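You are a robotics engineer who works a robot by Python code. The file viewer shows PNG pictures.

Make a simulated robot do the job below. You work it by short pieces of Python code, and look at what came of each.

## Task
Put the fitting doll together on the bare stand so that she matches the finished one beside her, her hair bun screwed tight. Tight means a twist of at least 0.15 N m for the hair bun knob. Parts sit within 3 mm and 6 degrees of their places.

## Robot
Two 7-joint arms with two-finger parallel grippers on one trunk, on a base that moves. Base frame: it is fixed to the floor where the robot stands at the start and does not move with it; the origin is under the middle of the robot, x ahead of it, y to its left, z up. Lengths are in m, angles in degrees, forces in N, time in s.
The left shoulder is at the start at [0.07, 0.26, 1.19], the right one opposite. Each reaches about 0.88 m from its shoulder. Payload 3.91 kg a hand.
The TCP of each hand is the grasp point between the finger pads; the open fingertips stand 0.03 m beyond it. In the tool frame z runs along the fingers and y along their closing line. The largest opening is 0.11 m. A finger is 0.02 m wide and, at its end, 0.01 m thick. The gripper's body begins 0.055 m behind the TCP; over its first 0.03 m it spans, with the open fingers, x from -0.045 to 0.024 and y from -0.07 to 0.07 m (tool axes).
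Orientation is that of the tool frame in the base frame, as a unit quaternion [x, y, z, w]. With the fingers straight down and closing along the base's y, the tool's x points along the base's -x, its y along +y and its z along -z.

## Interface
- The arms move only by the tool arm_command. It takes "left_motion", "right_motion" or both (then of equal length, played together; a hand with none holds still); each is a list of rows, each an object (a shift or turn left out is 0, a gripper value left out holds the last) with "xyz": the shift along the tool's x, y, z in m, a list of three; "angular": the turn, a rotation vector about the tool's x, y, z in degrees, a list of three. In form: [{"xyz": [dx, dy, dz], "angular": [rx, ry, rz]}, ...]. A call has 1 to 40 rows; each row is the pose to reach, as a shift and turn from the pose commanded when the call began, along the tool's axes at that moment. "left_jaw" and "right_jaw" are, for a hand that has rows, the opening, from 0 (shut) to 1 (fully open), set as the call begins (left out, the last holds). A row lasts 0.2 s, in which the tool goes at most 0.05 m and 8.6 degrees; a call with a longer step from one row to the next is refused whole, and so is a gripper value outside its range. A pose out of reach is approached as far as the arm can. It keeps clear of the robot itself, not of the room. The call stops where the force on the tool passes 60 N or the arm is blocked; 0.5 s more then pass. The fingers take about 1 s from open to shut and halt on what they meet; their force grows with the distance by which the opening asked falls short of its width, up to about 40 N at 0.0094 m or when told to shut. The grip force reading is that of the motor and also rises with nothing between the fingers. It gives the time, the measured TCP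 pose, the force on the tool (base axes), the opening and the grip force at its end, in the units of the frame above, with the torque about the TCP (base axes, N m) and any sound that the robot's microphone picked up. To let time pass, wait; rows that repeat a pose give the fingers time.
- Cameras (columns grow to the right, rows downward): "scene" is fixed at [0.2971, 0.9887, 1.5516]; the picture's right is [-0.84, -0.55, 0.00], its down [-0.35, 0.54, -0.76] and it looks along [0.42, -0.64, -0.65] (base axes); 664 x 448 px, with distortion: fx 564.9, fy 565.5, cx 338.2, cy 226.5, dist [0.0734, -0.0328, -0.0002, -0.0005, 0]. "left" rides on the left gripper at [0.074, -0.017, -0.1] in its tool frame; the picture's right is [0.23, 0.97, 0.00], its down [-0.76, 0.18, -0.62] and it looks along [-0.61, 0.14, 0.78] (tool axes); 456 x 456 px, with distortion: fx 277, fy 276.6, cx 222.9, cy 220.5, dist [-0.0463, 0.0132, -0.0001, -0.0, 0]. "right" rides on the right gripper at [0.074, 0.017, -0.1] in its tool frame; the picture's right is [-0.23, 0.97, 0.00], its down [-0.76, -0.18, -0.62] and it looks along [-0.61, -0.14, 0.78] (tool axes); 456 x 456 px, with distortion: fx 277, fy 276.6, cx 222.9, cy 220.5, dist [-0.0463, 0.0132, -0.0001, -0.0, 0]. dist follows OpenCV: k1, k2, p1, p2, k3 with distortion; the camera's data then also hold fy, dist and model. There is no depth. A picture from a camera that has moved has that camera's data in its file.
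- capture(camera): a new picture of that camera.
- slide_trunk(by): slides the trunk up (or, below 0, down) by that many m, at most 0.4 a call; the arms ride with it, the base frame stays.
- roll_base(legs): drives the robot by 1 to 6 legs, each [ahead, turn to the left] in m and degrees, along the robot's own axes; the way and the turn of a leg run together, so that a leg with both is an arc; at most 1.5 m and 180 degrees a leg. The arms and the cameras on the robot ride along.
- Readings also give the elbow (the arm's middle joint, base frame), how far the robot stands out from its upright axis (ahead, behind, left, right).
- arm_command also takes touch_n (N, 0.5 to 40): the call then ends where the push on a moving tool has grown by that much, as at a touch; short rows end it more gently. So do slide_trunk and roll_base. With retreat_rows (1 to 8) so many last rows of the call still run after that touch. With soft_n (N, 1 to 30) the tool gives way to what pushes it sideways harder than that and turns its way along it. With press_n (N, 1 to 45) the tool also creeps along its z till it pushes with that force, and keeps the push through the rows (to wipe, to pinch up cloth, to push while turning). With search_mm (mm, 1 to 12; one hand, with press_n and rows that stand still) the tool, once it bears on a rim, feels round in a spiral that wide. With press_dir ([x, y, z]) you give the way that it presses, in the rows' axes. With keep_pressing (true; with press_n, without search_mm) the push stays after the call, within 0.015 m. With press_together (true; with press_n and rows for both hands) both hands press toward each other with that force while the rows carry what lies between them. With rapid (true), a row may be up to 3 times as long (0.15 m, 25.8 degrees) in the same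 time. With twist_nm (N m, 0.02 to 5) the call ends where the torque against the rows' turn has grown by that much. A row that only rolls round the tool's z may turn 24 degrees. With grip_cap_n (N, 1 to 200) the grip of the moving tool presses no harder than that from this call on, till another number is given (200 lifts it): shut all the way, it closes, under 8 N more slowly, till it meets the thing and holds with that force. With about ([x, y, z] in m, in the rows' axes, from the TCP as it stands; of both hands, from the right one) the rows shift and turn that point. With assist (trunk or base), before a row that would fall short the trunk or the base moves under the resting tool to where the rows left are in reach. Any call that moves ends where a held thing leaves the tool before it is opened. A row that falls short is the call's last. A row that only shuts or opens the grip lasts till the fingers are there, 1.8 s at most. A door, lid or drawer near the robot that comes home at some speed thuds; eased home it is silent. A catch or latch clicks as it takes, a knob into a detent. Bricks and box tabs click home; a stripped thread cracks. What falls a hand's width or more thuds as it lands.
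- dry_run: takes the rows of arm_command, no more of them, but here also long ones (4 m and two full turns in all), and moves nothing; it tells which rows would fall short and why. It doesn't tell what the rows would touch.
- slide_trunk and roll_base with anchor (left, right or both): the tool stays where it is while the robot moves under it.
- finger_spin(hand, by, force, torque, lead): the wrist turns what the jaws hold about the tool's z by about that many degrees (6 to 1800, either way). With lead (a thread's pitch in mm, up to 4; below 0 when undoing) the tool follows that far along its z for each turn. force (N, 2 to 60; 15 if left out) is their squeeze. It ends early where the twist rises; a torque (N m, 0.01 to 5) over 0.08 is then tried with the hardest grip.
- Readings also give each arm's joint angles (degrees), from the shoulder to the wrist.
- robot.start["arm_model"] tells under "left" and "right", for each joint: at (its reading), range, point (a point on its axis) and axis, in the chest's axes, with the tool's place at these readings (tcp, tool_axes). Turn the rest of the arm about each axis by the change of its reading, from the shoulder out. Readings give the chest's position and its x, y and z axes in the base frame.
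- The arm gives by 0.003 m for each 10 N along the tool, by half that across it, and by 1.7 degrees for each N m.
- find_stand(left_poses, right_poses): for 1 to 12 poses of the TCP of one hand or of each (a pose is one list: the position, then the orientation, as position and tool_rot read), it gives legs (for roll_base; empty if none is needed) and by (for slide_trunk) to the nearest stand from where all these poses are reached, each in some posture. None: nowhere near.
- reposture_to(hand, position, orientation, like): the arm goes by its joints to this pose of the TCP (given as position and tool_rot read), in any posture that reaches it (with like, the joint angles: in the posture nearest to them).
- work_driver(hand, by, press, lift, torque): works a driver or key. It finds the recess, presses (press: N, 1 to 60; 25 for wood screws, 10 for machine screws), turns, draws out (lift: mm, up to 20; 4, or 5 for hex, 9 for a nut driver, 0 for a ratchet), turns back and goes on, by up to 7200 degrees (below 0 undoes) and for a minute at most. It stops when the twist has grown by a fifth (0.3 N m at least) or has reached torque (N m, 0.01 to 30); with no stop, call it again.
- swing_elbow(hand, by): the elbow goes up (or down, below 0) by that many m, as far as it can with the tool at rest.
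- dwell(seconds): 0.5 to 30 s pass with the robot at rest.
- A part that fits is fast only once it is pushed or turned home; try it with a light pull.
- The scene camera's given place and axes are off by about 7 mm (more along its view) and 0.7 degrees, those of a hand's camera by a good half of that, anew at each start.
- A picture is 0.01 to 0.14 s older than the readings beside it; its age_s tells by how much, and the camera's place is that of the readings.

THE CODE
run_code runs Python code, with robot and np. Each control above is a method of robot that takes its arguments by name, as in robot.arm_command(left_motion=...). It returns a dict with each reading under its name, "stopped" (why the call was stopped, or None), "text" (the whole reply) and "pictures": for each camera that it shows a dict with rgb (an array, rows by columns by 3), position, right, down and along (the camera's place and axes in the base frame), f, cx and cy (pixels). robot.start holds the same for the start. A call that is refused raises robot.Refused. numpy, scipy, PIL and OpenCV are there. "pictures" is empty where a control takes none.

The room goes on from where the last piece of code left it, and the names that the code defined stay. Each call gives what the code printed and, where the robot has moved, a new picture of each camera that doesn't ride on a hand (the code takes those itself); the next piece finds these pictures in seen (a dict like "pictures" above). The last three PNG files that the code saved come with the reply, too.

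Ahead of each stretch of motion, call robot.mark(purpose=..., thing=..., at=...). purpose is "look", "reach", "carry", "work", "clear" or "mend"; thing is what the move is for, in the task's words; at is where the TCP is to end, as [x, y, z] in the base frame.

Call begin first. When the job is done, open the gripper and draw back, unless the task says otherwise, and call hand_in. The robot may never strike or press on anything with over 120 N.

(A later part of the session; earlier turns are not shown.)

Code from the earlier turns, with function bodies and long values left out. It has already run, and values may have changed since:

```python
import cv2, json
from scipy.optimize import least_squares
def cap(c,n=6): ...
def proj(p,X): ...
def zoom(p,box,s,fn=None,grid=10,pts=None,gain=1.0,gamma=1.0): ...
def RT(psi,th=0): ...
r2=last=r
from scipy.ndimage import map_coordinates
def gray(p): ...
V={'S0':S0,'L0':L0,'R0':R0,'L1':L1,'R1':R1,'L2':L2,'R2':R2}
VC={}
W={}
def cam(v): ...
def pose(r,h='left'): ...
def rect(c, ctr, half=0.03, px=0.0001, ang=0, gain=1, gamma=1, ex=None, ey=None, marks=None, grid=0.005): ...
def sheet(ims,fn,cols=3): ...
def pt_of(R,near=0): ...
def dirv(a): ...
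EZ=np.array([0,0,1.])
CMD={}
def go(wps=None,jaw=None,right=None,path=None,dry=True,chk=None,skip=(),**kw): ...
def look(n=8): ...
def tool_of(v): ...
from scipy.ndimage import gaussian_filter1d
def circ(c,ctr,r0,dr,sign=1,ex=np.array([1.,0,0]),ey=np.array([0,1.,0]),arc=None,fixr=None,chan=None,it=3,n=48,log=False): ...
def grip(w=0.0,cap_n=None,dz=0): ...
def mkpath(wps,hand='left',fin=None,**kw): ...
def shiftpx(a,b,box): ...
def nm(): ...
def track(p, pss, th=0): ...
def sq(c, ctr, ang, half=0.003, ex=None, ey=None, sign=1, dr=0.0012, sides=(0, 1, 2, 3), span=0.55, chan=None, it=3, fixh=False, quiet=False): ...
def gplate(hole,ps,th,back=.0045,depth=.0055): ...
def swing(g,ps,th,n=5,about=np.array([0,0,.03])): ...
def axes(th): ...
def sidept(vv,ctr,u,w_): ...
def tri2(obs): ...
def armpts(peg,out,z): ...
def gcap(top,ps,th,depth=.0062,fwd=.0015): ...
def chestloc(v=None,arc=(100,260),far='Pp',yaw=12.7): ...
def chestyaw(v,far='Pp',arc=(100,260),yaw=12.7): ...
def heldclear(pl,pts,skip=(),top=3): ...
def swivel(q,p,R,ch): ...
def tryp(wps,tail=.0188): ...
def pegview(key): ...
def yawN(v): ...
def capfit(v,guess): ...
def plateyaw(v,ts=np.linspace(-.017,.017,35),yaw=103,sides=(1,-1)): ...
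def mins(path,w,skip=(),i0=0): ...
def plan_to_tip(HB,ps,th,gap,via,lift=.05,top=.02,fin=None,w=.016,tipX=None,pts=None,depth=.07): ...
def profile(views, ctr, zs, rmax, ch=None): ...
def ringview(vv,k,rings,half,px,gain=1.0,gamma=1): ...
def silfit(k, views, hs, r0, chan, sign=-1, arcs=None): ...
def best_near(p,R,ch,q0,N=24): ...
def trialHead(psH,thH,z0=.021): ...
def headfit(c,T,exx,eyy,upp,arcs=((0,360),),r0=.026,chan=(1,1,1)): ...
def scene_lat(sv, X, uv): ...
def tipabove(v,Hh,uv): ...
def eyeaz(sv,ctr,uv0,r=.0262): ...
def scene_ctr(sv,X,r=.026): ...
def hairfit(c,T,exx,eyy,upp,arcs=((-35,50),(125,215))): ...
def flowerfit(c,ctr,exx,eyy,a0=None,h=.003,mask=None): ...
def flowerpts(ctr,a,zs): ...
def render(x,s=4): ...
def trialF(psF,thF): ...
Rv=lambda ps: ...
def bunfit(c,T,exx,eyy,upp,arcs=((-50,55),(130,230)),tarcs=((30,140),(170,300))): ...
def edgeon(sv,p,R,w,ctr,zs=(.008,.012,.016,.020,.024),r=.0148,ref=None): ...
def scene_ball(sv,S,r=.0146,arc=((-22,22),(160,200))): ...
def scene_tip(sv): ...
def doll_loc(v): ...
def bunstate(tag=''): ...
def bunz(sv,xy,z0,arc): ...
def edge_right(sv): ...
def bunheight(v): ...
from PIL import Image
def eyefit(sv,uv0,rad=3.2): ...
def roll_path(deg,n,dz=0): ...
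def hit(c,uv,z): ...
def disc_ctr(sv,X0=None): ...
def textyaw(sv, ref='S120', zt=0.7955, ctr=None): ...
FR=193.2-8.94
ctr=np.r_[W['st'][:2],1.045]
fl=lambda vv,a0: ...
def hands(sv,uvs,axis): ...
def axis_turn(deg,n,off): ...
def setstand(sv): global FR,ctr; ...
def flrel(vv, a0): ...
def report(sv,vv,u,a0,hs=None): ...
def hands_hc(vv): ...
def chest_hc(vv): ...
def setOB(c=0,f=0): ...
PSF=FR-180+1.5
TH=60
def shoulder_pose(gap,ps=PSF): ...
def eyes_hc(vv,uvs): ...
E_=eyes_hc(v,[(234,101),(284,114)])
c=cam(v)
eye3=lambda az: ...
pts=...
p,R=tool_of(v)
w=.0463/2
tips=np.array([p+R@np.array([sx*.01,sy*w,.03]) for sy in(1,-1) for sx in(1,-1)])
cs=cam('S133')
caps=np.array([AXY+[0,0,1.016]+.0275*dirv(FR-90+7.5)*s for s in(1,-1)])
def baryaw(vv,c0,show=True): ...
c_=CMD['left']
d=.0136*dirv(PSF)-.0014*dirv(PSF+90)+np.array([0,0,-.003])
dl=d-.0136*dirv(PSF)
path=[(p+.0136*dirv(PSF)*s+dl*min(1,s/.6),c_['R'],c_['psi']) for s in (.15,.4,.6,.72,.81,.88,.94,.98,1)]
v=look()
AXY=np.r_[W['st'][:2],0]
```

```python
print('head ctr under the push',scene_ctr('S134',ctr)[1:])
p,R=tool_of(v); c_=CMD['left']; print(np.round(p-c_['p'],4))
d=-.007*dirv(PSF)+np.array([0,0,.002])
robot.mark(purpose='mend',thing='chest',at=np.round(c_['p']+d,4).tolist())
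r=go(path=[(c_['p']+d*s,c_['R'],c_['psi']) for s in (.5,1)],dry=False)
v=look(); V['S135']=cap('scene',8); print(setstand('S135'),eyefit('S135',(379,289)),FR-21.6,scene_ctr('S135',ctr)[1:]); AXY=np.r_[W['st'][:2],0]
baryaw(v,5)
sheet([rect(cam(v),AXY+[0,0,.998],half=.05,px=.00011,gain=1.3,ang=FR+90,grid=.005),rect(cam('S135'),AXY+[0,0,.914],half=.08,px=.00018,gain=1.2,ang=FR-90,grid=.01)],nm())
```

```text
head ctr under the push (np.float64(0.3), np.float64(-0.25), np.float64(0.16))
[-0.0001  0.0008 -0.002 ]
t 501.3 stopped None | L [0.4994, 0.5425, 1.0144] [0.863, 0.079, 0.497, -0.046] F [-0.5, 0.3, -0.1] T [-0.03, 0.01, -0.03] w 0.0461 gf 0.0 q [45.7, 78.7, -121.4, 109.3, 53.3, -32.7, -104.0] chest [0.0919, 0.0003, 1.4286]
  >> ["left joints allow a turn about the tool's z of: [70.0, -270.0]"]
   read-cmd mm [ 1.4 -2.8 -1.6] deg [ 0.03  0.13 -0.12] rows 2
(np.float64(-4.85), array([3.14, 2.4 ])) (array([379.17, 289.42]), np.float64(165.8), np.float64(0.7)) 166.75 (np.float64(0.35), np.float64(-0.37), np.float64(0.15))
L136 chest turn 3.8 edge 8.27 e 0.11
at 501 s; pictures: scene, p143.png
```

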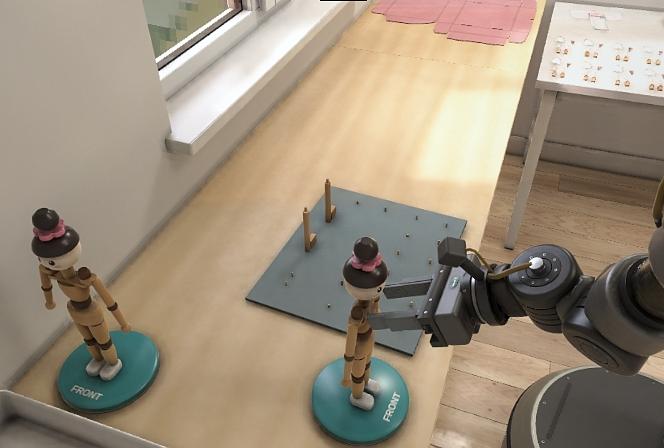

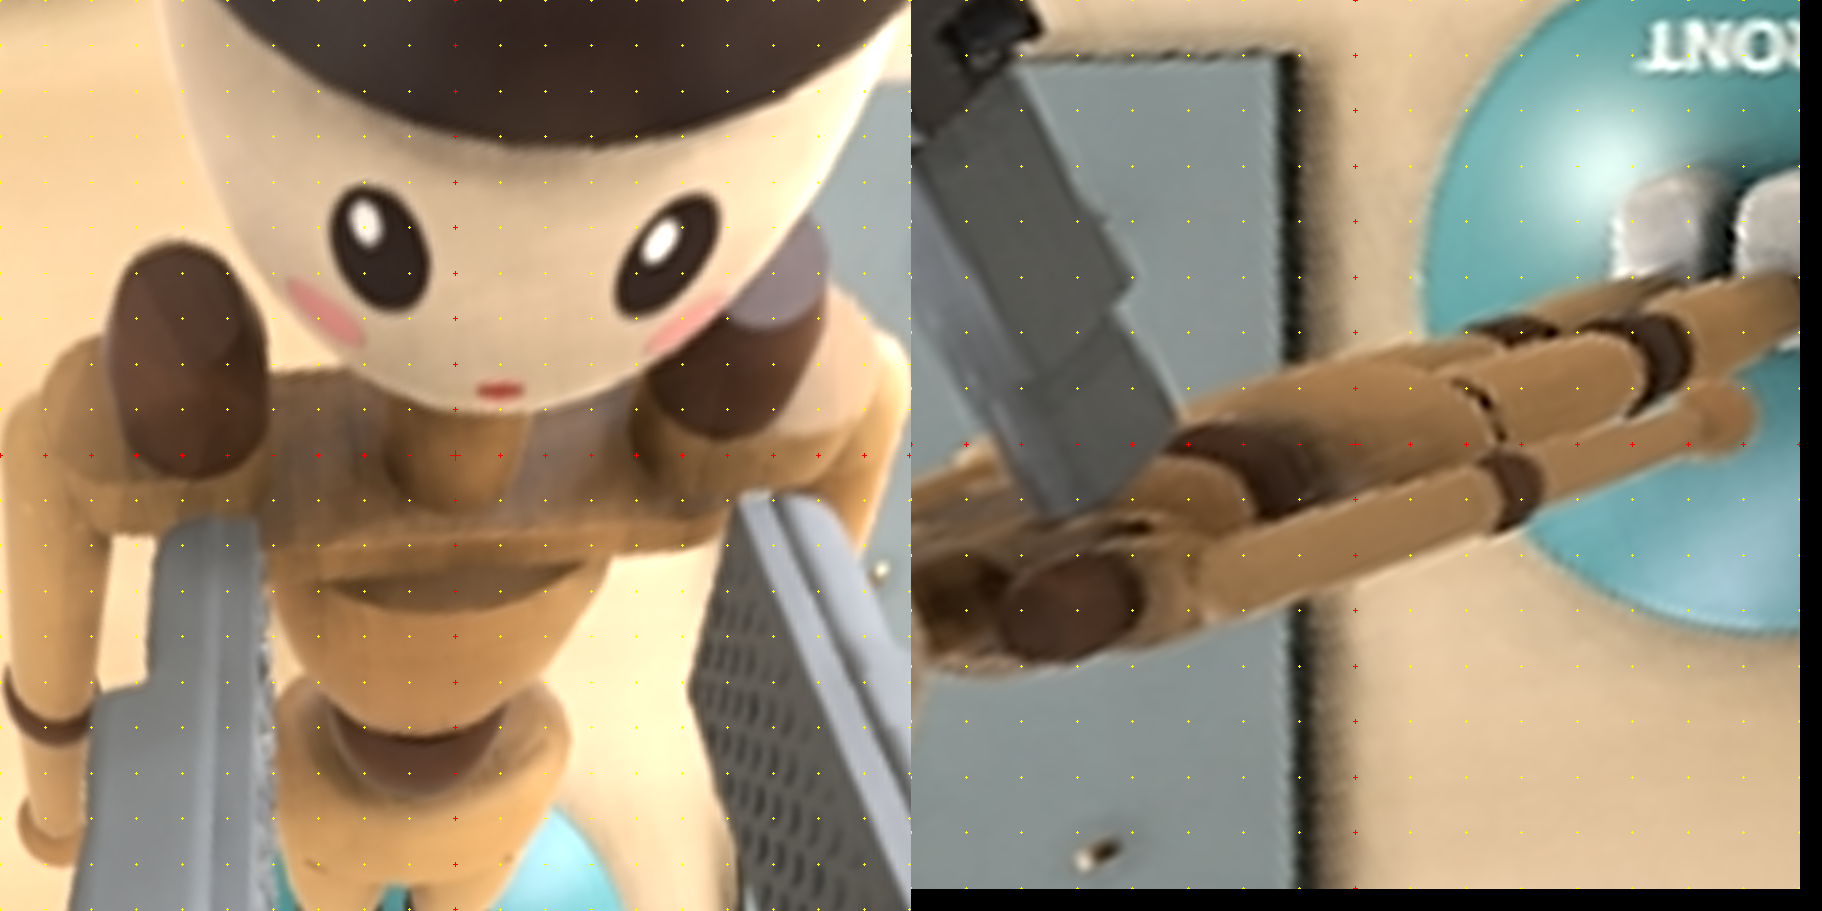

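```python
setOB(4.2,0)
p,R=tool_of(v); CMD['left']['p']=p; c_=CMD['left']
PC=FR-180+4.2; Rt=RT(PC,TH)
def cap_pose(back=0,dz=0): return AXY+dirv(PC)*(.0035-back)+[0,0,1.0072+dz]-Rt@np.array([-.01,0,.03])
wps=[(cap_pose(.026,.002),PC,TH,.012),(cap_pose(),PC,TH)]
path=mkpath(wps,vmax=.008); print(len(path),mins([(p,R,0)]+path,.083),mins([(p,R,0)]+path[:4],.06))
robot.mark(purpose='mend',thing='chest',at=np.round(cap_pose(),4).tolist())
r=go(path=path,jaw=.083)
v=look(); V['S136']=cap('scene',8); print(setstand('S136')); AXY=np.r_[W['st'][:2],0]
p,R=tool_of(v); print('tool-plan mm',np.round((p-cap_pose())@np.c_[dirv(PC),dirv(PC+90),EZ]*1e3,1))
w=last['left_grip_width']/2; tips=np.array([p+R@np.array([sx*.01,sy*w,.03]) for sy in(1,-1) for sx in(1,-1)])
baryaw(v,4)
sheet([zoom(V[v],(100,40,380,260),4,None,grid=20,gain=1.2,pts=proj(cam(v),np.array([AXY+[0,0,1.016]+.0275*dirv(FR-90+4.2)*s for s in(1,-1)]))),zoom(V['S136'],(335,265,415,345),11,None,pts=proj(cam('S136'),tips),grid=10,gain=1.4)],nm())
```

```text
9 {'armN': (1.9, 8), 'armP': (1.9, 8), 'capN': (6.1, 8), 'capP': (6.8, 8), 'chestD': (10.8, 1), 'headD': (16.8, 9)} {'capN': (1.7, 4), 'capP': (2.1, 4), 'armP': (6.5, 1), 'armN': (6.9, 4), 'chestD': (7.8, 4), 'headD': (9.6, 4)}
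t 503.4 stopped None | L [0.5244, 0.5497, 1.0285] [0.861, 0.093, 0.497, -0.054] F [0.7, 1.2, 2.9] T [0.01, -0.03, 0.01] w 0.0833 gf 0.1 q [49.3, 79.8, -118.2, 109.3, 45.8, -35.2, -100.3] chest [0.0915, -0.0013, 1.4276]
  >> ["left joints allow a turn about the tool's z of: [70.0, -270.0]"]
   read-cmd mm [-1.9 -0.9 -2.4] deg [ 0.03  0.01 -0.2 ] rows 9
(np.float64(-4.88), array([3.15, 2.36]))
tool-plan mm [-0.8  0.7 -1.5]
L137 chest turn 3.3 edge 9.26 e 0.11
at 503 s; pictures: scene
```

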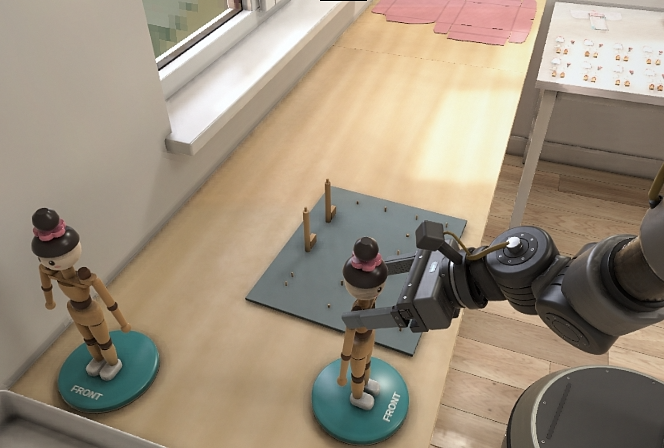

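```python
zoom(V[v],(100,40,380,260),4,nm(),grid=20,gain=1.2,pts=proj(cam(v),np.array([AXY+[0,0,1.016]+.0275*dirv(FR-90+4.2)*s for s in(1,-1)])))
zoom(V['S136'],(335,265,415,345),11,nm(),pts=proj(cam('S136'),tips),grid=10,gain=1.4)
sheet([rect(cam(v),AXY+[0,0,.914],half=.08,px=.00018,gain=1.2,ang=FR-90,grid=.01),rect(cam('S136'),AXY+[0,0,.914],half=.08,px=.00018,gain=1.2,ang=FR-90,grid=.01)],nm())
```

```text
at 503 s; pictures: p145.png, p146.png, p147.png
```

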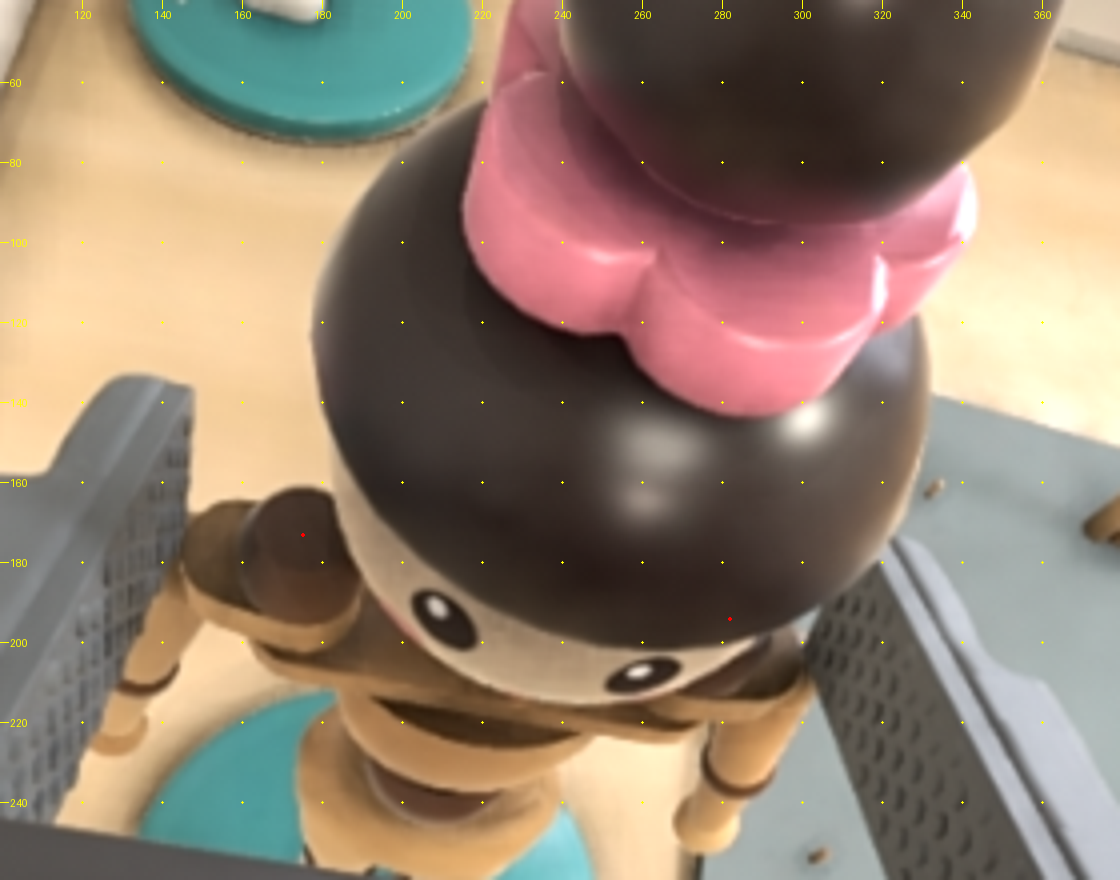

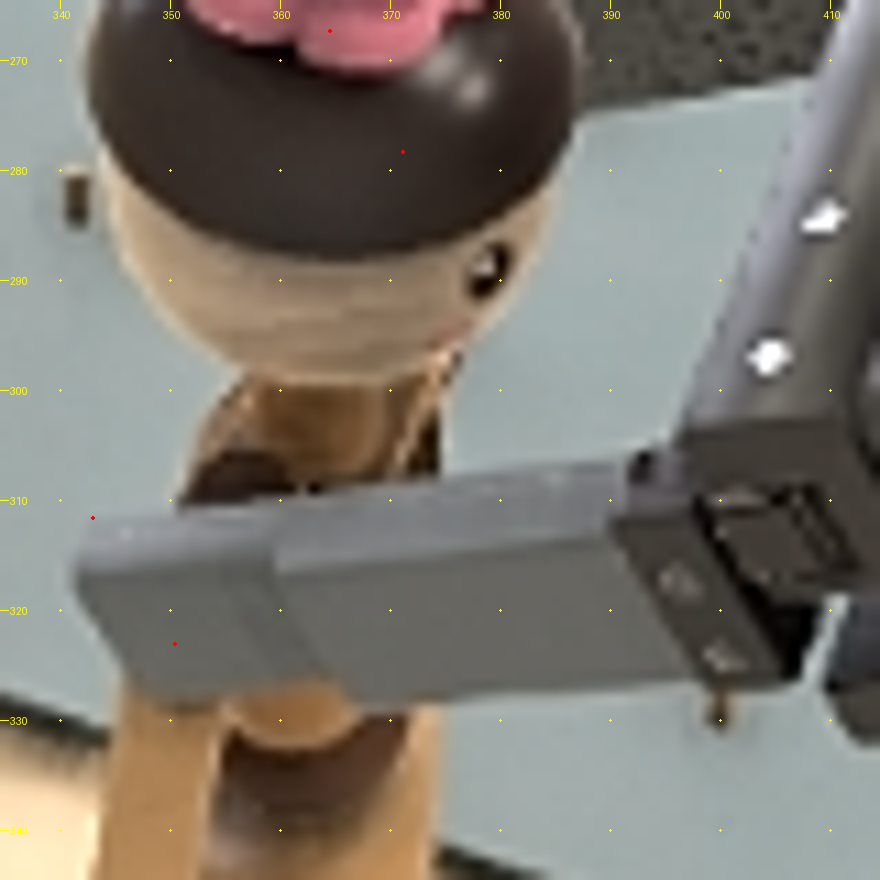

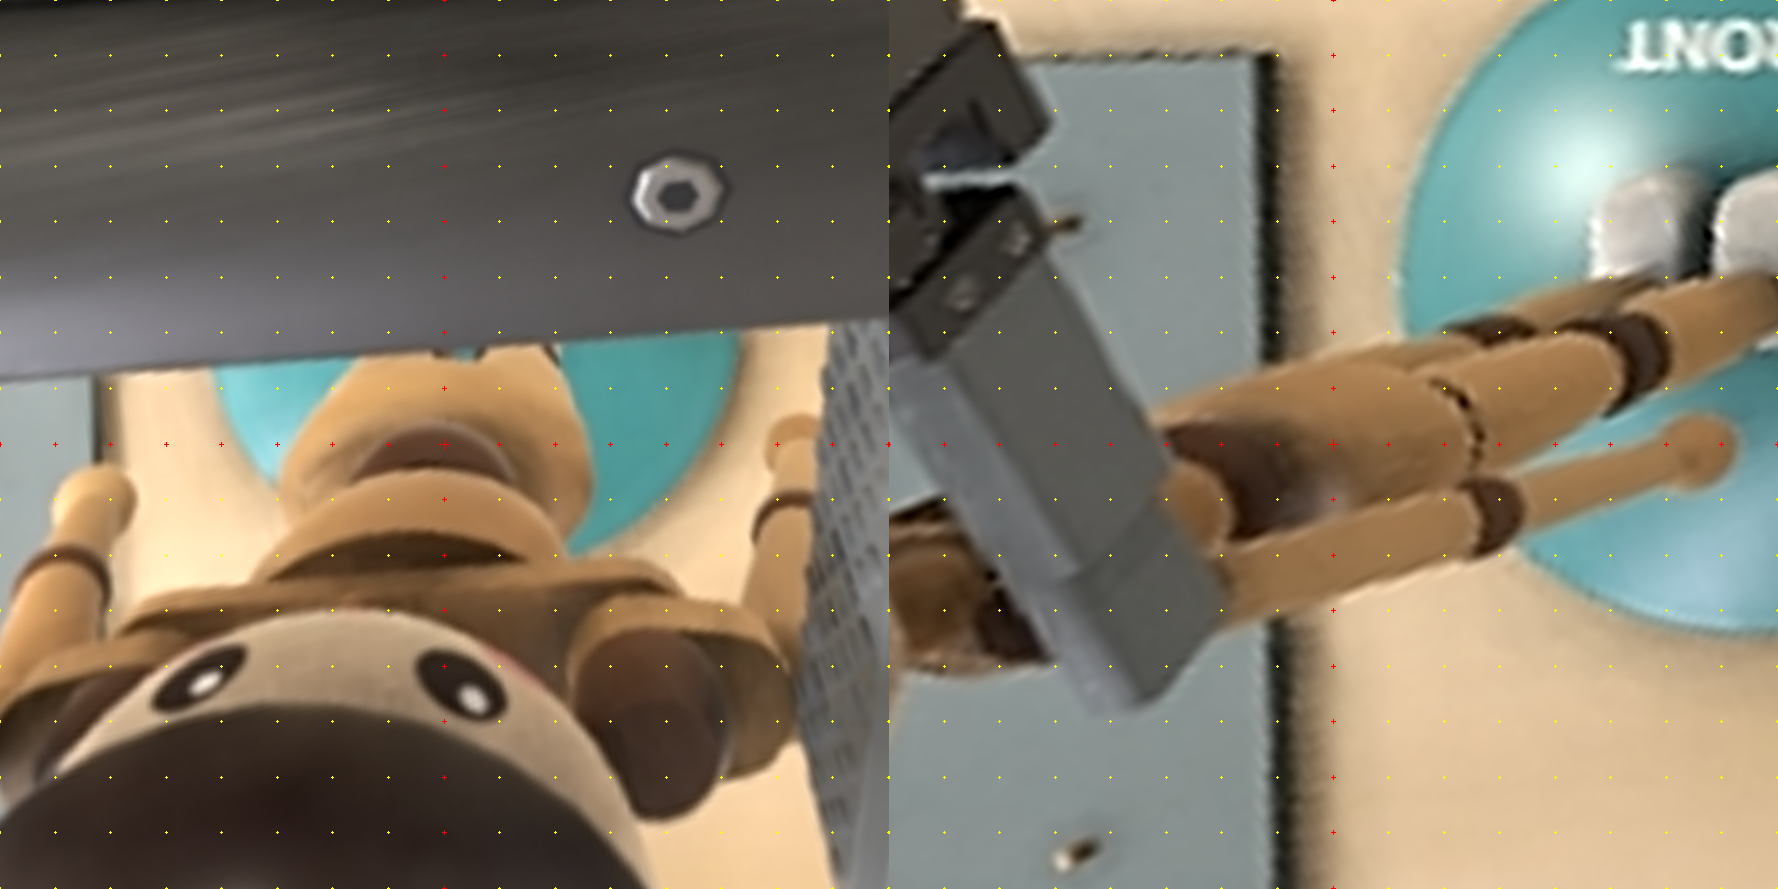

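```python
def ballfit(c,S,arc,r=.0072,dr=.002,chan=[1,0,-1]):
    for it in range(2):
        d=S-c['position']; d/=np.linalg.norm(d); e1=np.cross(d,EZ); e1/=np.linalg.norm(e1); e2=np.cross(e1,d)
        S2,r2,e=circ(c,S,r,dr if it==0 else .0012,sign=0,ex=e1,ey=e2,arc=arc,chan=chan,n=120,fixr=r); S=hit(c,proj(c,S2),S[2])
    return S,e
def dollxy(X): return np.round([(X-AXY)@dirv(FR-90)*1e3,(X-AXY)@dirv(FR)*1e3],1)
def guess(u,w_): return AXY+[0,0,.914]+dirv(FR-90)*u*1e-3+dirv(FR)*w_*1e-3
def armang(X,cch,sg):
    d=dollxy(X)-sg*27.5*np.array([np.cos(np.radians(cch)),np.sin(np.radians(cch))]); return round(np.degrees(np.arctan2(sg*d[1],sg*d[0])),1),round(float(np.hypot(*d)),1)
for sv,g in (('S133',(64.5,8.5)),('S135',(64.5,5)),('S136',(65.5,-1.5))):
    setstand(sv); AXY=np.r_[W['st'][:2],0]; X,e=ballfit(cam(sv),guess(*g),[(170,340)]); print(sv,'P',dollxy(X),round(e,2),armang(X,4,1))
X,e=ballfit(cam(v),guess(-63,-9.5),[(190,350)],chan=[0,0,1]); print('hand cam N',dollxy(X),round(e,2),armang(X,4,-1))
X,e=ballfit(cam(v),guess(64,-1),[(250,360)],chan=[0,0,1]); print('hand cam P',dollxy(X),round(e,2),armang(X,4,1))
for vv in ('L134','L136',v): rect(cam(vv),AXY+[0,0,.992],half=.045,px=.00015,gain=1.3,ang=FR+90,grid=.005).save('/tmp/%s.png'%vv)
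sheet([Image.open('/tmp/%s.png'%vv) for vv in ('L134','L136',v)],nm())
```

```text
S133 P [63.5  8.5] 0.09 (np.float64(10.3), 36.7)
S135 P [63.9  4.3] 0.1 (np.float64(3.7), 36.5)
S136 P [64.3 -1.4] 0.1 (np.float64(-5.1), 37.0)
hand cam N [-63.1 -11. ] 0.12 (np.float64(14.3), 36.8)
hand cam P [65.  -1.8] 0.04 (np.float64(-5.7), 37.8)
at 503 s; pictures: L136.png, L137.png, p148.png
```

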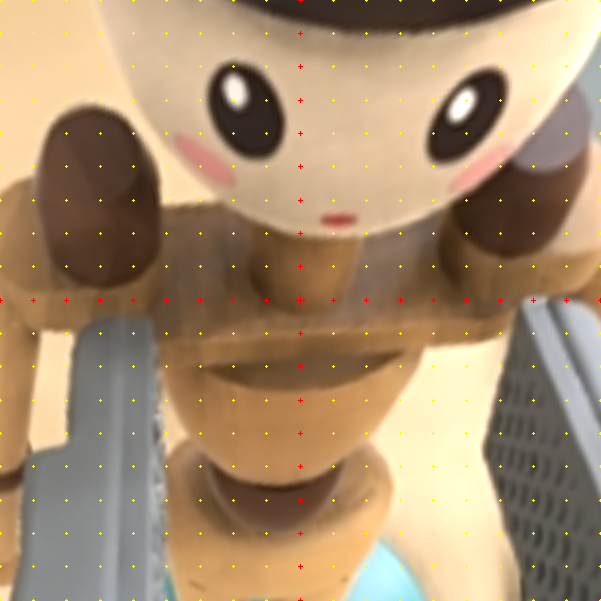

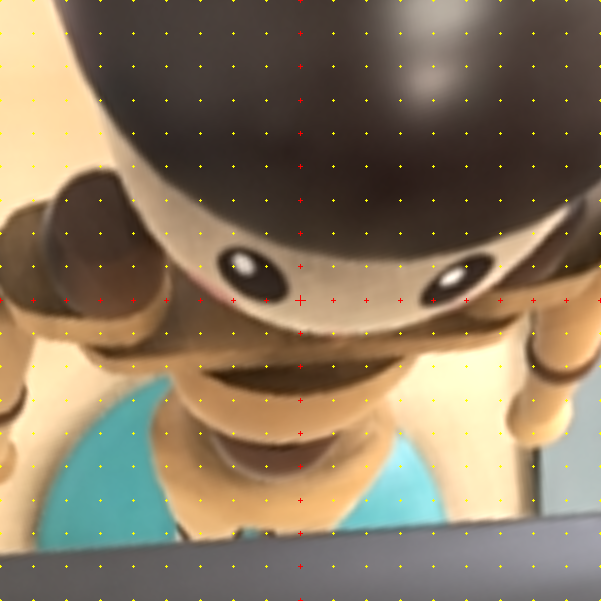

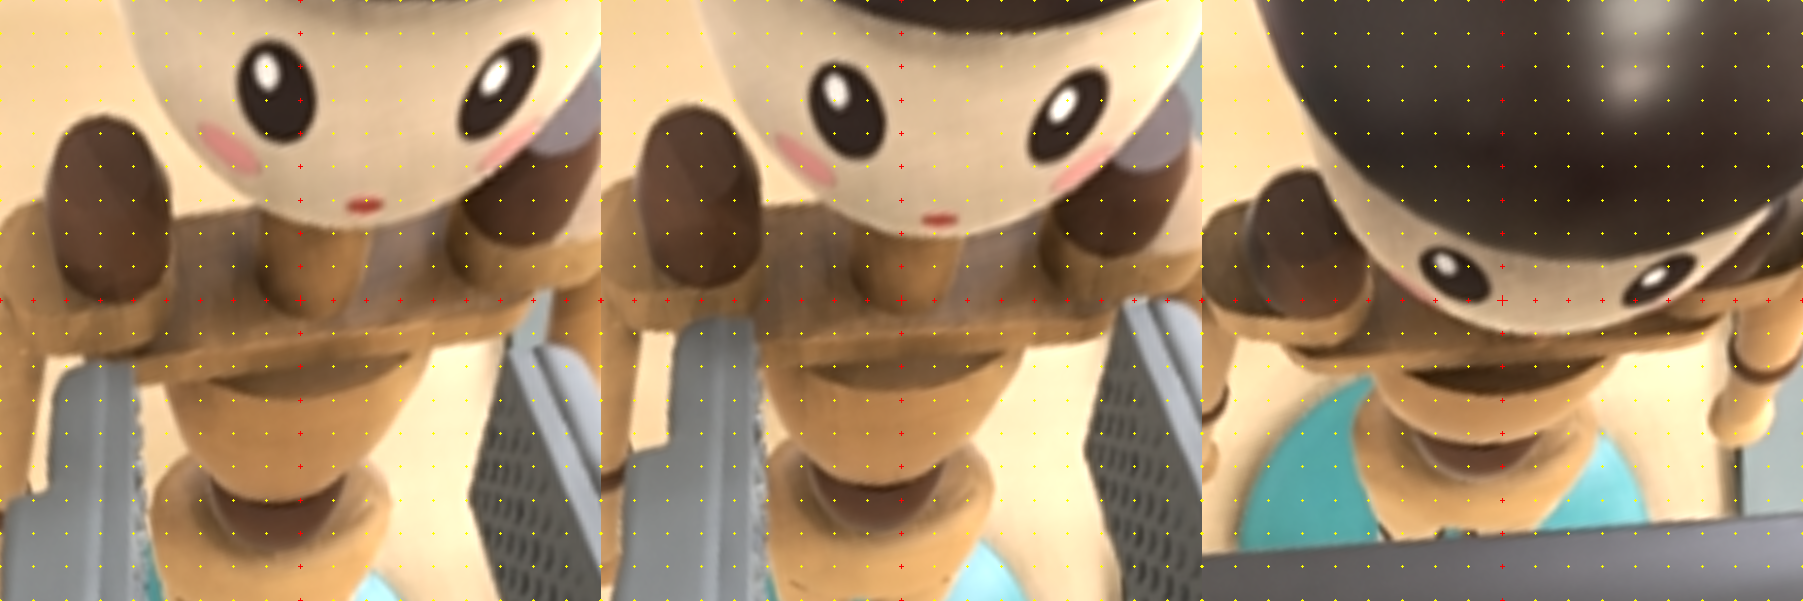

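```python
def arms(sv,vv,gP,gN,cch):
    global AXY
    a=setstand(sv); AXY=np.r_[W['st'][:2],0]; out=[]
    X,e=ballfit(cam(sv),guess(*gP),[(170,340)],dr=.003); print(sv,'stand',a,'| scene P',dollxy(X),round(e,2),armang(X,cch,1))
    if vv:
        X,e=ballfit(cam(vv),guess(*gN),[(190,350)],chan=[0,0,1],dr=.003); print('  hand cam N',dollxy(X),round(e,2),armang(X,cch,-1))
        X,e=ballfit(cam(vv),guess(*gP),[(250,360)],chan=[0,0,1],dr=.003); print('  hand cam P',dollxy(X),round(e,2),armang(X,cch,1))
def armpics(sv,vv): sheet([rect(cam(vv),AXY+[0,0,.914],half=.08,px=.00025,gain=1.2,ang=FR-90,grid=.01),rect(cam(vv),AXY+[0,0,.992],half=.045,px=.00014,gain=1.3,ang=FR-90,grid=.005),rect(cam(sv),AXY+[0,0,.914],half=.08,px=.00025,gain=1.2,ang=FR-90,grid=.01)],nm())
c_=CMD['left']; d=-.0030*dirv(PC)
robot.mark(purpose='mend',thing='arms',at=np.round(c_['p']+d,4).tolist())
r=go(path=[(c_['p']+d*s,c_['R'],c_['psi']) for s in (.3,.7,1)],dry=False)
v=look(); V['S137']=cap('scene',8)
arms('S137',v,(64,3),(-64,-6),3.8); baryaw(v,4); armpics('S137',v)
```

```text
t 504.1 stopped None | L [0.5245, 0.549, 1.0299] [0.861, 0.094, 0.496, -0.055] F [-0.3, -0.1, 1.8] T [-0.01, -0.05, 0.0] w 0.0833 gf 0.0 q [49.1, 79.9, -118.2, 109.7, 46.1, -35.4, -100.8] chest [0.0919, -0.0008, 1.4276]
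  >> ["left joints allow a turn about the tool's z of: [70.0, -270.0]"]
   read-cmd mm [ 1.2 -0.9 -1. ] deg [ 0.06  0.12 -0.04] rows 3
S137 stand (np.float64(-4.87), array([3.16, 2.36])) | scene P [64.3 -1.4] 0.09 (np.float64(-5.0), 37.0)
  hand cam N [-62.4 -11. ] 0.06 (np.float64(14.7), 36.1)
  hand cam P [61.5 11.2] 0.18 (np.float64(15.4), 35.3)
L138 chest turn 3.2 edge 8.92 e 0.14
at 504 s; pictures: scene, p149.png
```

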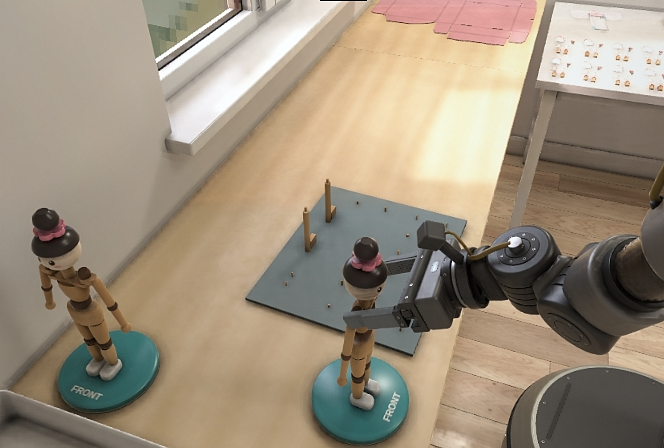

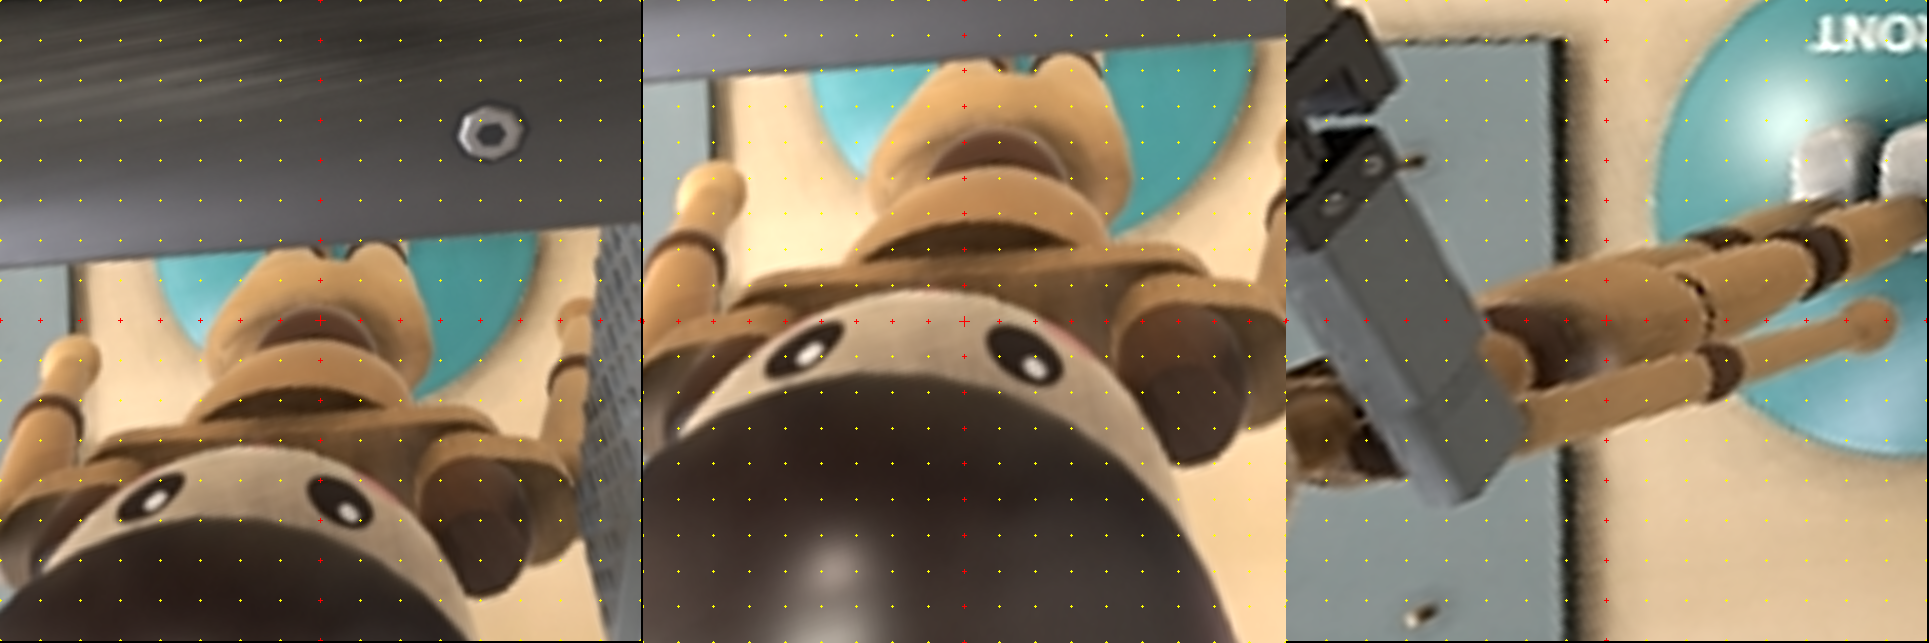

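```python
def handshift(va,vb,sa,sb):
    # the hand's true shift from the eyes in the hand pictures (camera turn from the readings) and from the finger in the scene
    Ea=eyes_hc(va,[(210,194),(260,208)]); Eb=eyes_hc(vb,[(210,191),(260,205)]); print(np.round(Ea[:,:2],2).tolist(),np.round(Eb[:,:2],2).tolist())
    print('scene finger shift px',shiftpx(sa,sb,(338,308,400,330)), 'body',shiftpx(sa,sb,(395,255,440,330)))
handshift('L137','L138','S136','S137')
cs=cam('S137'); X=cap_pose(); print('px per mm: back',np.round(proj(cs,X-.001*dirv(PC))-proj(cs,X),2),'up',np.round(proj(cs,X+.001*EZ)-proj(cs,X),2),'left',np.round(proj(cs,X+.001*dirv(PC+90))-proj(cs,X),2))
ch=cam('L138'); X=AXY+[0,0,1.046]+.024*dirv(FR); print('hand cam px per mm of hand: back',np.round(proj(ch,X+.001*dirv(PC))-proj(ch,X),2),'up',np.round(proj(ch,X-.001*EZ)-proj(ch,X),2),'left',np.round(proj(ch,X-.001*dirv(PC+90))-proj(ch,X),2))
sheet([zoom(V[s_],(335,290,395,345),14,None,grid=10,gain=1.5) for s_ in ('S136','S137')],nm())
sheet([zoom(V[s_],(110,125,200,240),8,None,grid=20,gain=1.5) for s_ in ('L137','L138')],nm())
```

```text
[[210.74, 194.44], [260.29, 208.35]] [[209.95, 190.73], [259.29, 204.69]]
scene finger shift px (array([ 0.74, -0.02]), np.float32(-0.29), 0.985) body (array([ 1.35, -0.13]), np.float32(-0.09), 0.992)
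px per mm: back [0.76 0.2 ] up [ 0.03 -0.55] left [-0.24  0.54]
hand cam px per mm of hand: back [ 0.24 -2.38] up [-0.63  1.09] left [2.58 0.49]
at 504 s; pictures: p150.png, p151.png
```

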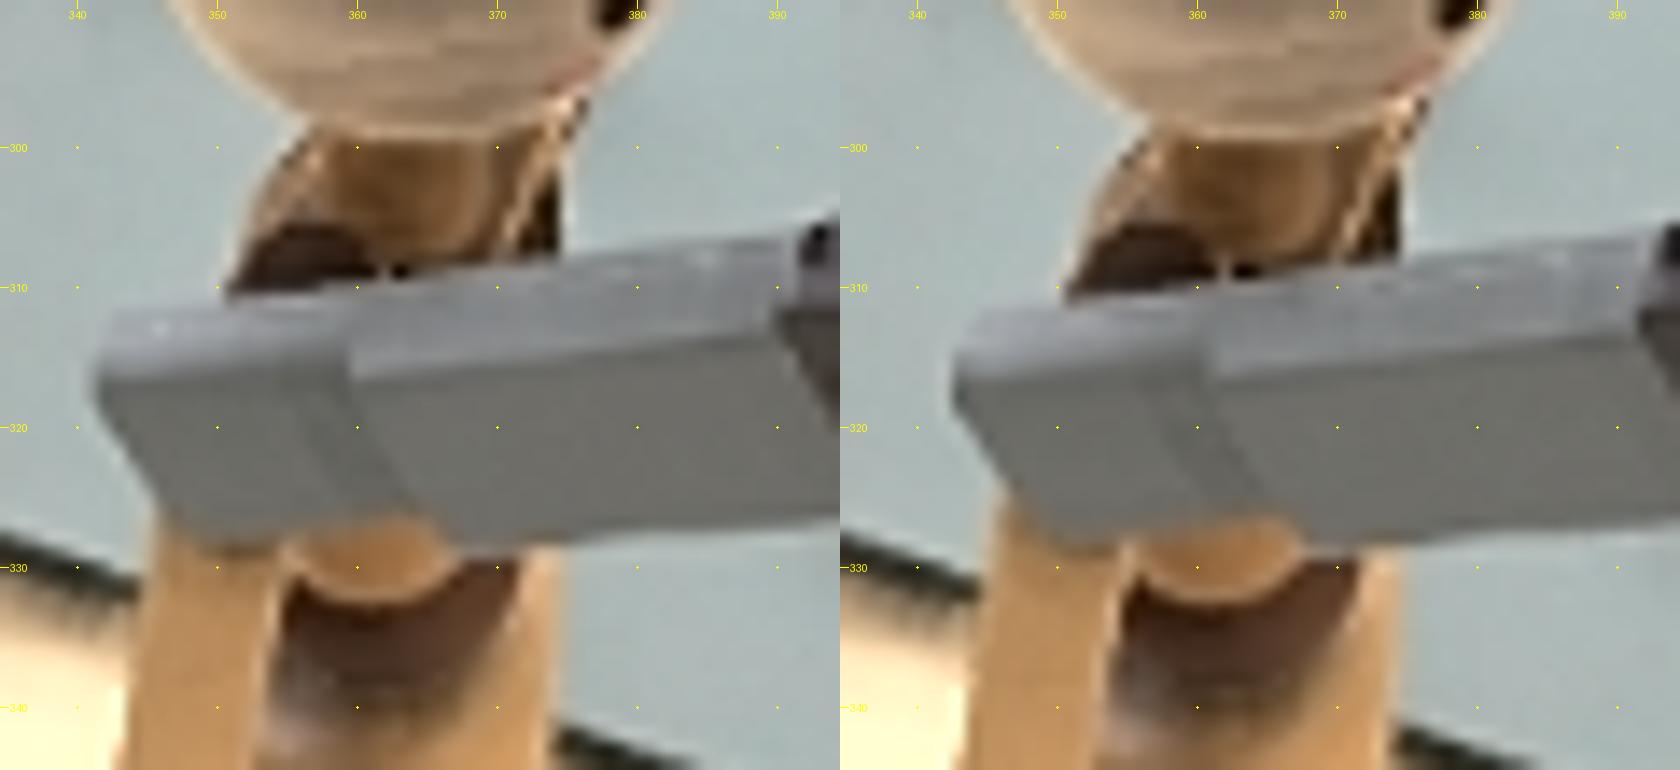

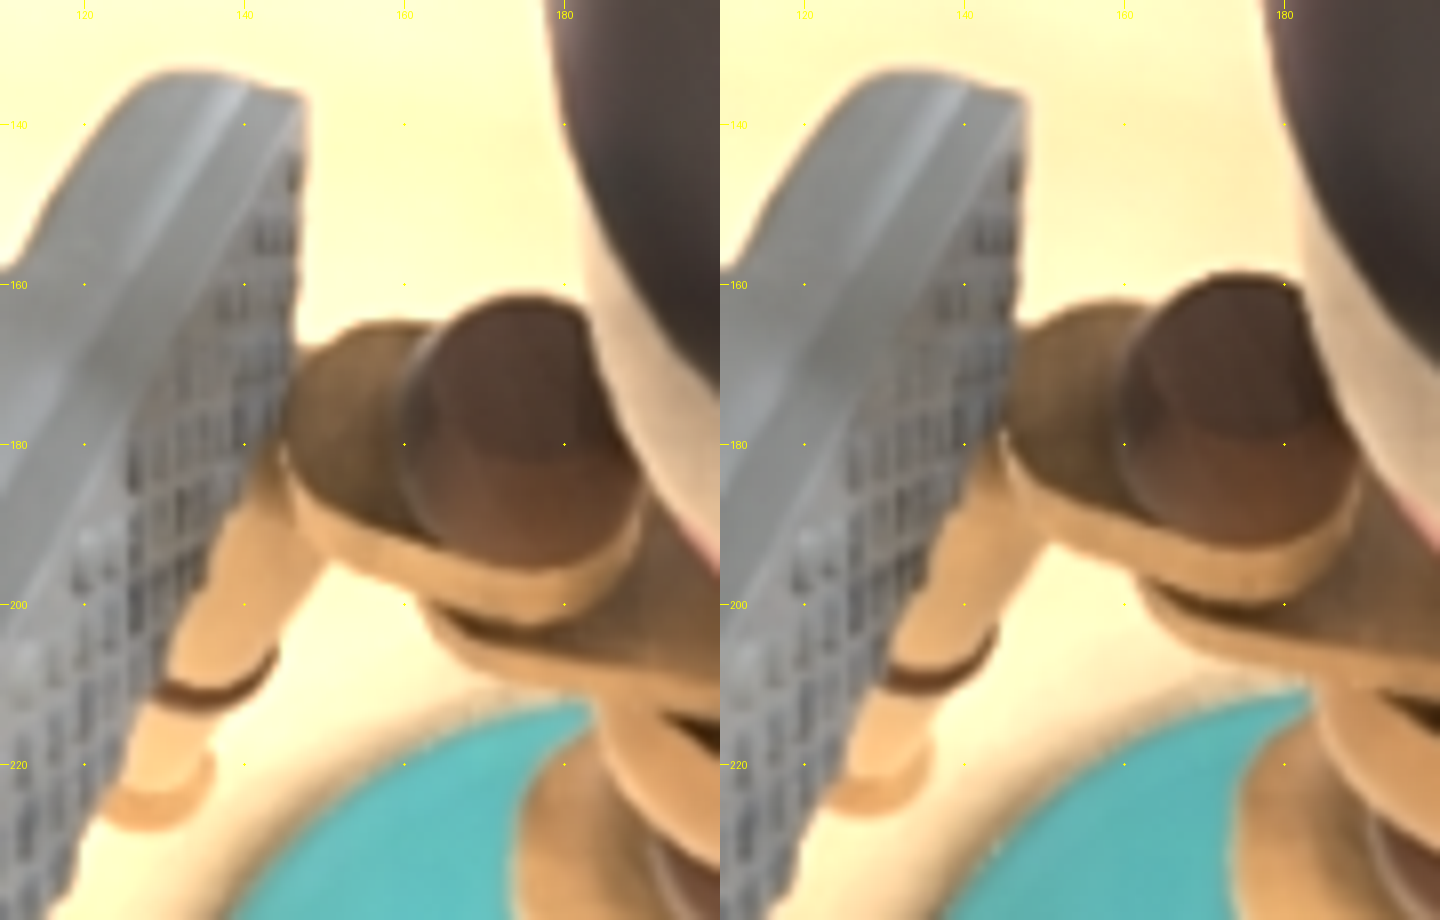

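```python
c_=CMD['left']; p0=c_['p']
robot.mark(purpose='mend',thing='chest',at=np.round(p0+[0,0,.002]+.003*dirv(PC),4).tolist())
r=go(path=[(p0+np.array([0,0,dz])+f*dirv(PC),c_['R'],c_['psi']) for dz,f in ((.0015,0),(.002,.0015),(.002,.0032))],dry=False)
v=look(); V['S138']=cap('scene',8)
print(np.round(eyes_hc(v,[(209,196),(259,210)])[:,:2],2).tolist(),'body',shiftpx('S136','S138',(395,255,440,330)))
sheet([zoom(V['S138'],(335,290,395,345),14,None,grid=10,gain=1.5),zoom(V[v],(110,125,200,240),8,None,grid=20,gain=1.5)],nm())
```

```text
t 504.9 stopped None | L [0.5259, 0.5496, 1.0315] [0.861, 0.093, 0.497, -0.054] F [-0.4, -0.7, -0.4] T [0.01, 0.02, 0.01] w 0.0833 gf 0.1 q [49.5, 80.0, -118.0, 109.8, 45.3, -35.5, -100.5] chest [0.092, -0.0009, 1.4276]
  >> ["left joints allow a turn about the tool's z of: [70.0, -270.0]"]
   read-cmd mm [-0.6 -1.  -1.4] deg [ 0.03  0.01 -0.2 ] rows 3
[[208.88, 196.3], [257.92, 210.04]] body (array([-0.01, -1.46]), np.float32(-0.23), 0.989)
at 505 s; pictures: scene, p152.png
```

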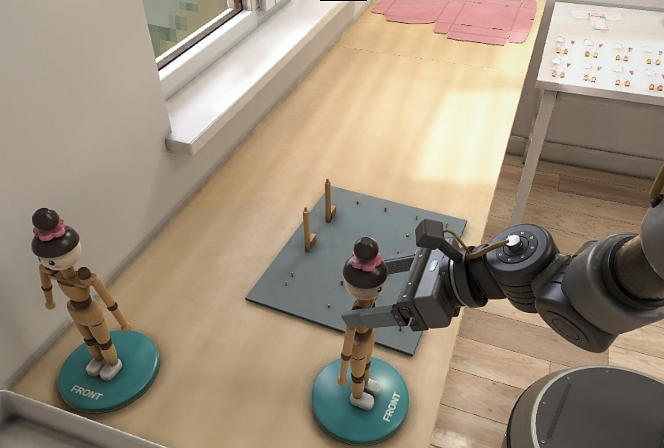

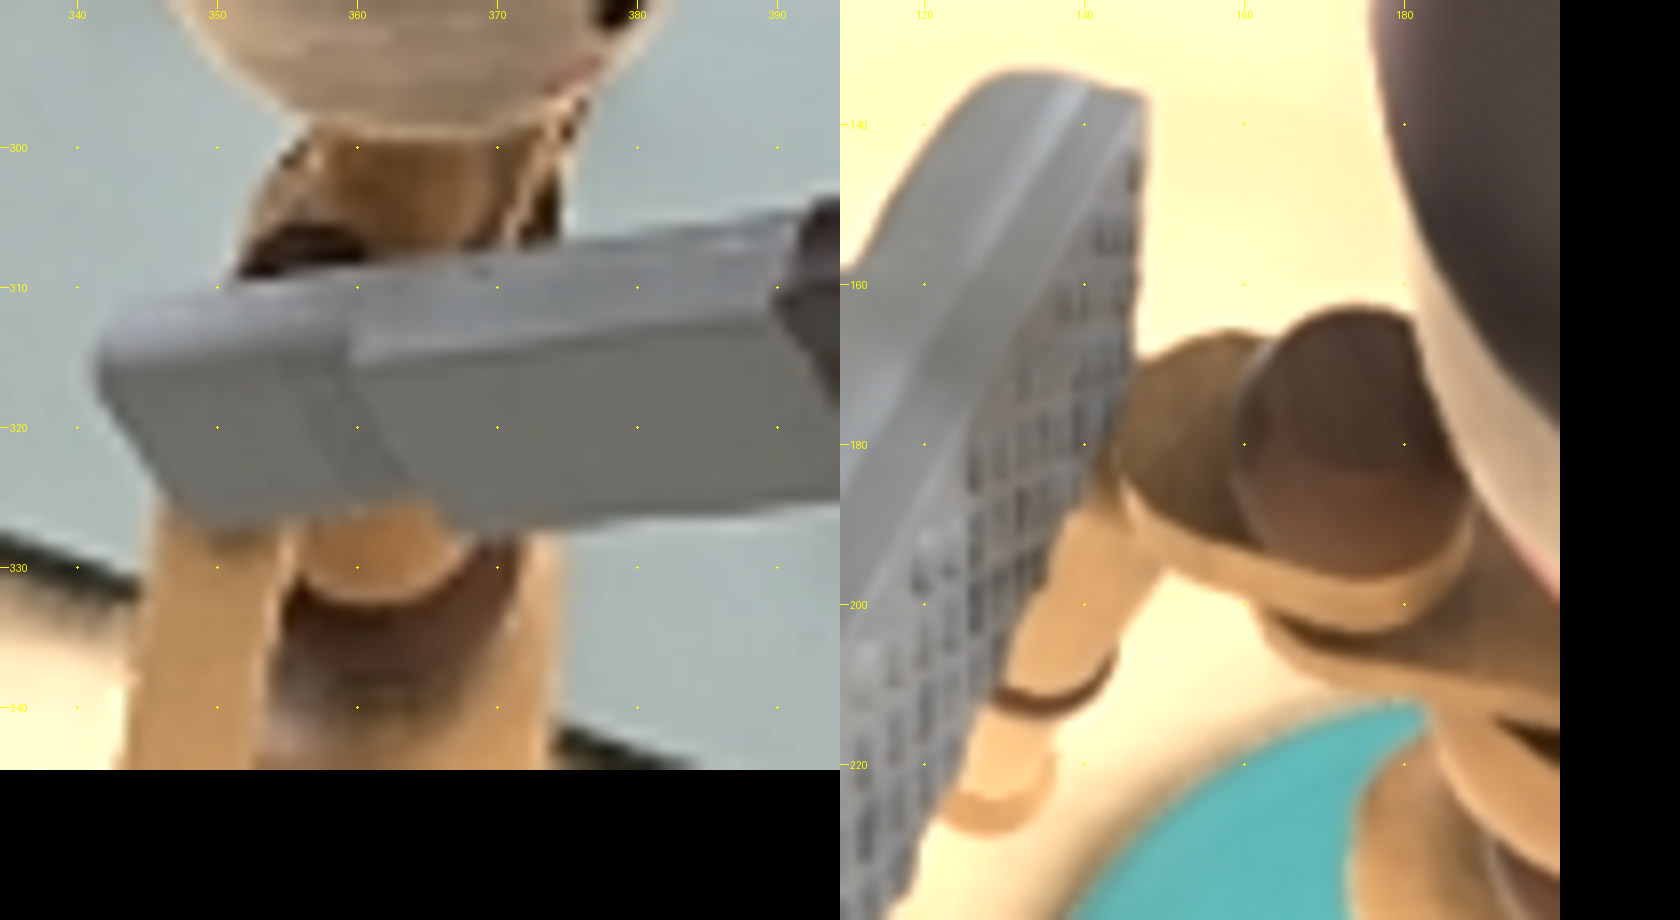

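```python
r=grip(0.0,6); CMD['left']['psi']=PC
F=np.array(r['left_wrist_force']); 
if np.linalg.norm(F)<2.6 and .060<r['left_grip_width']<.074:
    p,R=tool_of(v); c_=CMD['left']; off=R.T@(AXY+[0,0,1.01]-p); off[1]=0; print('axis in tool',np.round(off*1e3,1))
    ps0=pt_of(pose(r)[1],10)[0]
    r=go(path=axis_turn(-3.0,4,off),dry=False); print('turned',pt_of(pose(r)[1],10)[0]-ps0)
v=look(); V['S139']=cap('scene',8)
arms('S139',v,(64,-3),(-63,-8),1); baryaw(v,2); armpics('S139',v)
```

```text
t 510.1 stopped None | L [0.5263, 0.5497, 1.0315] [0.859, 0.093, 0.5, -0.057] F [1.5, 0.6, 1.4] T [0.05, -0.03, 0.01] w 0.069 gf 8.6 q [49.1, 79.8, -118.0, 109.6, 46.3, -35.5, -101.1] chest [0.0938, -0.0003, 1.4285]
  >> ["left joints allow a turn about the tool's z of: [70.0, -270.0]"]
   read-cmd mm [-0.2 -0.9 -1.4] deg [ 0.37 -0.36 -0.03] rows 1
axis in tool [-8.5  0.  25.7]
t 511.4 stopped None | L [0.5267, 0.5495, 1.0316] [0.864, 0.072, 0.497, -0.043] F [1.2, 0.8, -1.3] T [0.05, -0.01, 0.06] w 0.0688 gf 8.0 q [49.6, 80.8, -117.9, 108.9, 43.9, -31.7, -100.6] chest [0.0942, -0.0003, 1.4285]
  >> ["left joints allow a turn about the tool's z of: [70.0, -270.0]"]
   read-cmd mm [ 0.4 -2.1 -1.3] deg [0.13 0.19 0.07] rows 4
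turned -2.9051586226157156
S139 stand (np.float64(-4.84), array([3.12, 2.36])) | scene P [63.9 -4.6] 0.05 (np.float64(-7.9), 36.8)
  hand cam N [-63.8  -8.2] 0.1 (np.float64(12.0), 37.1)
  hand cam P [60.3  1.6] 0.07 (np.float64(2.0), 32.8)
L140 chest turn 1.0 edge 9.05 e 0.20
at 512 s; pictures: scene, p153.png
```

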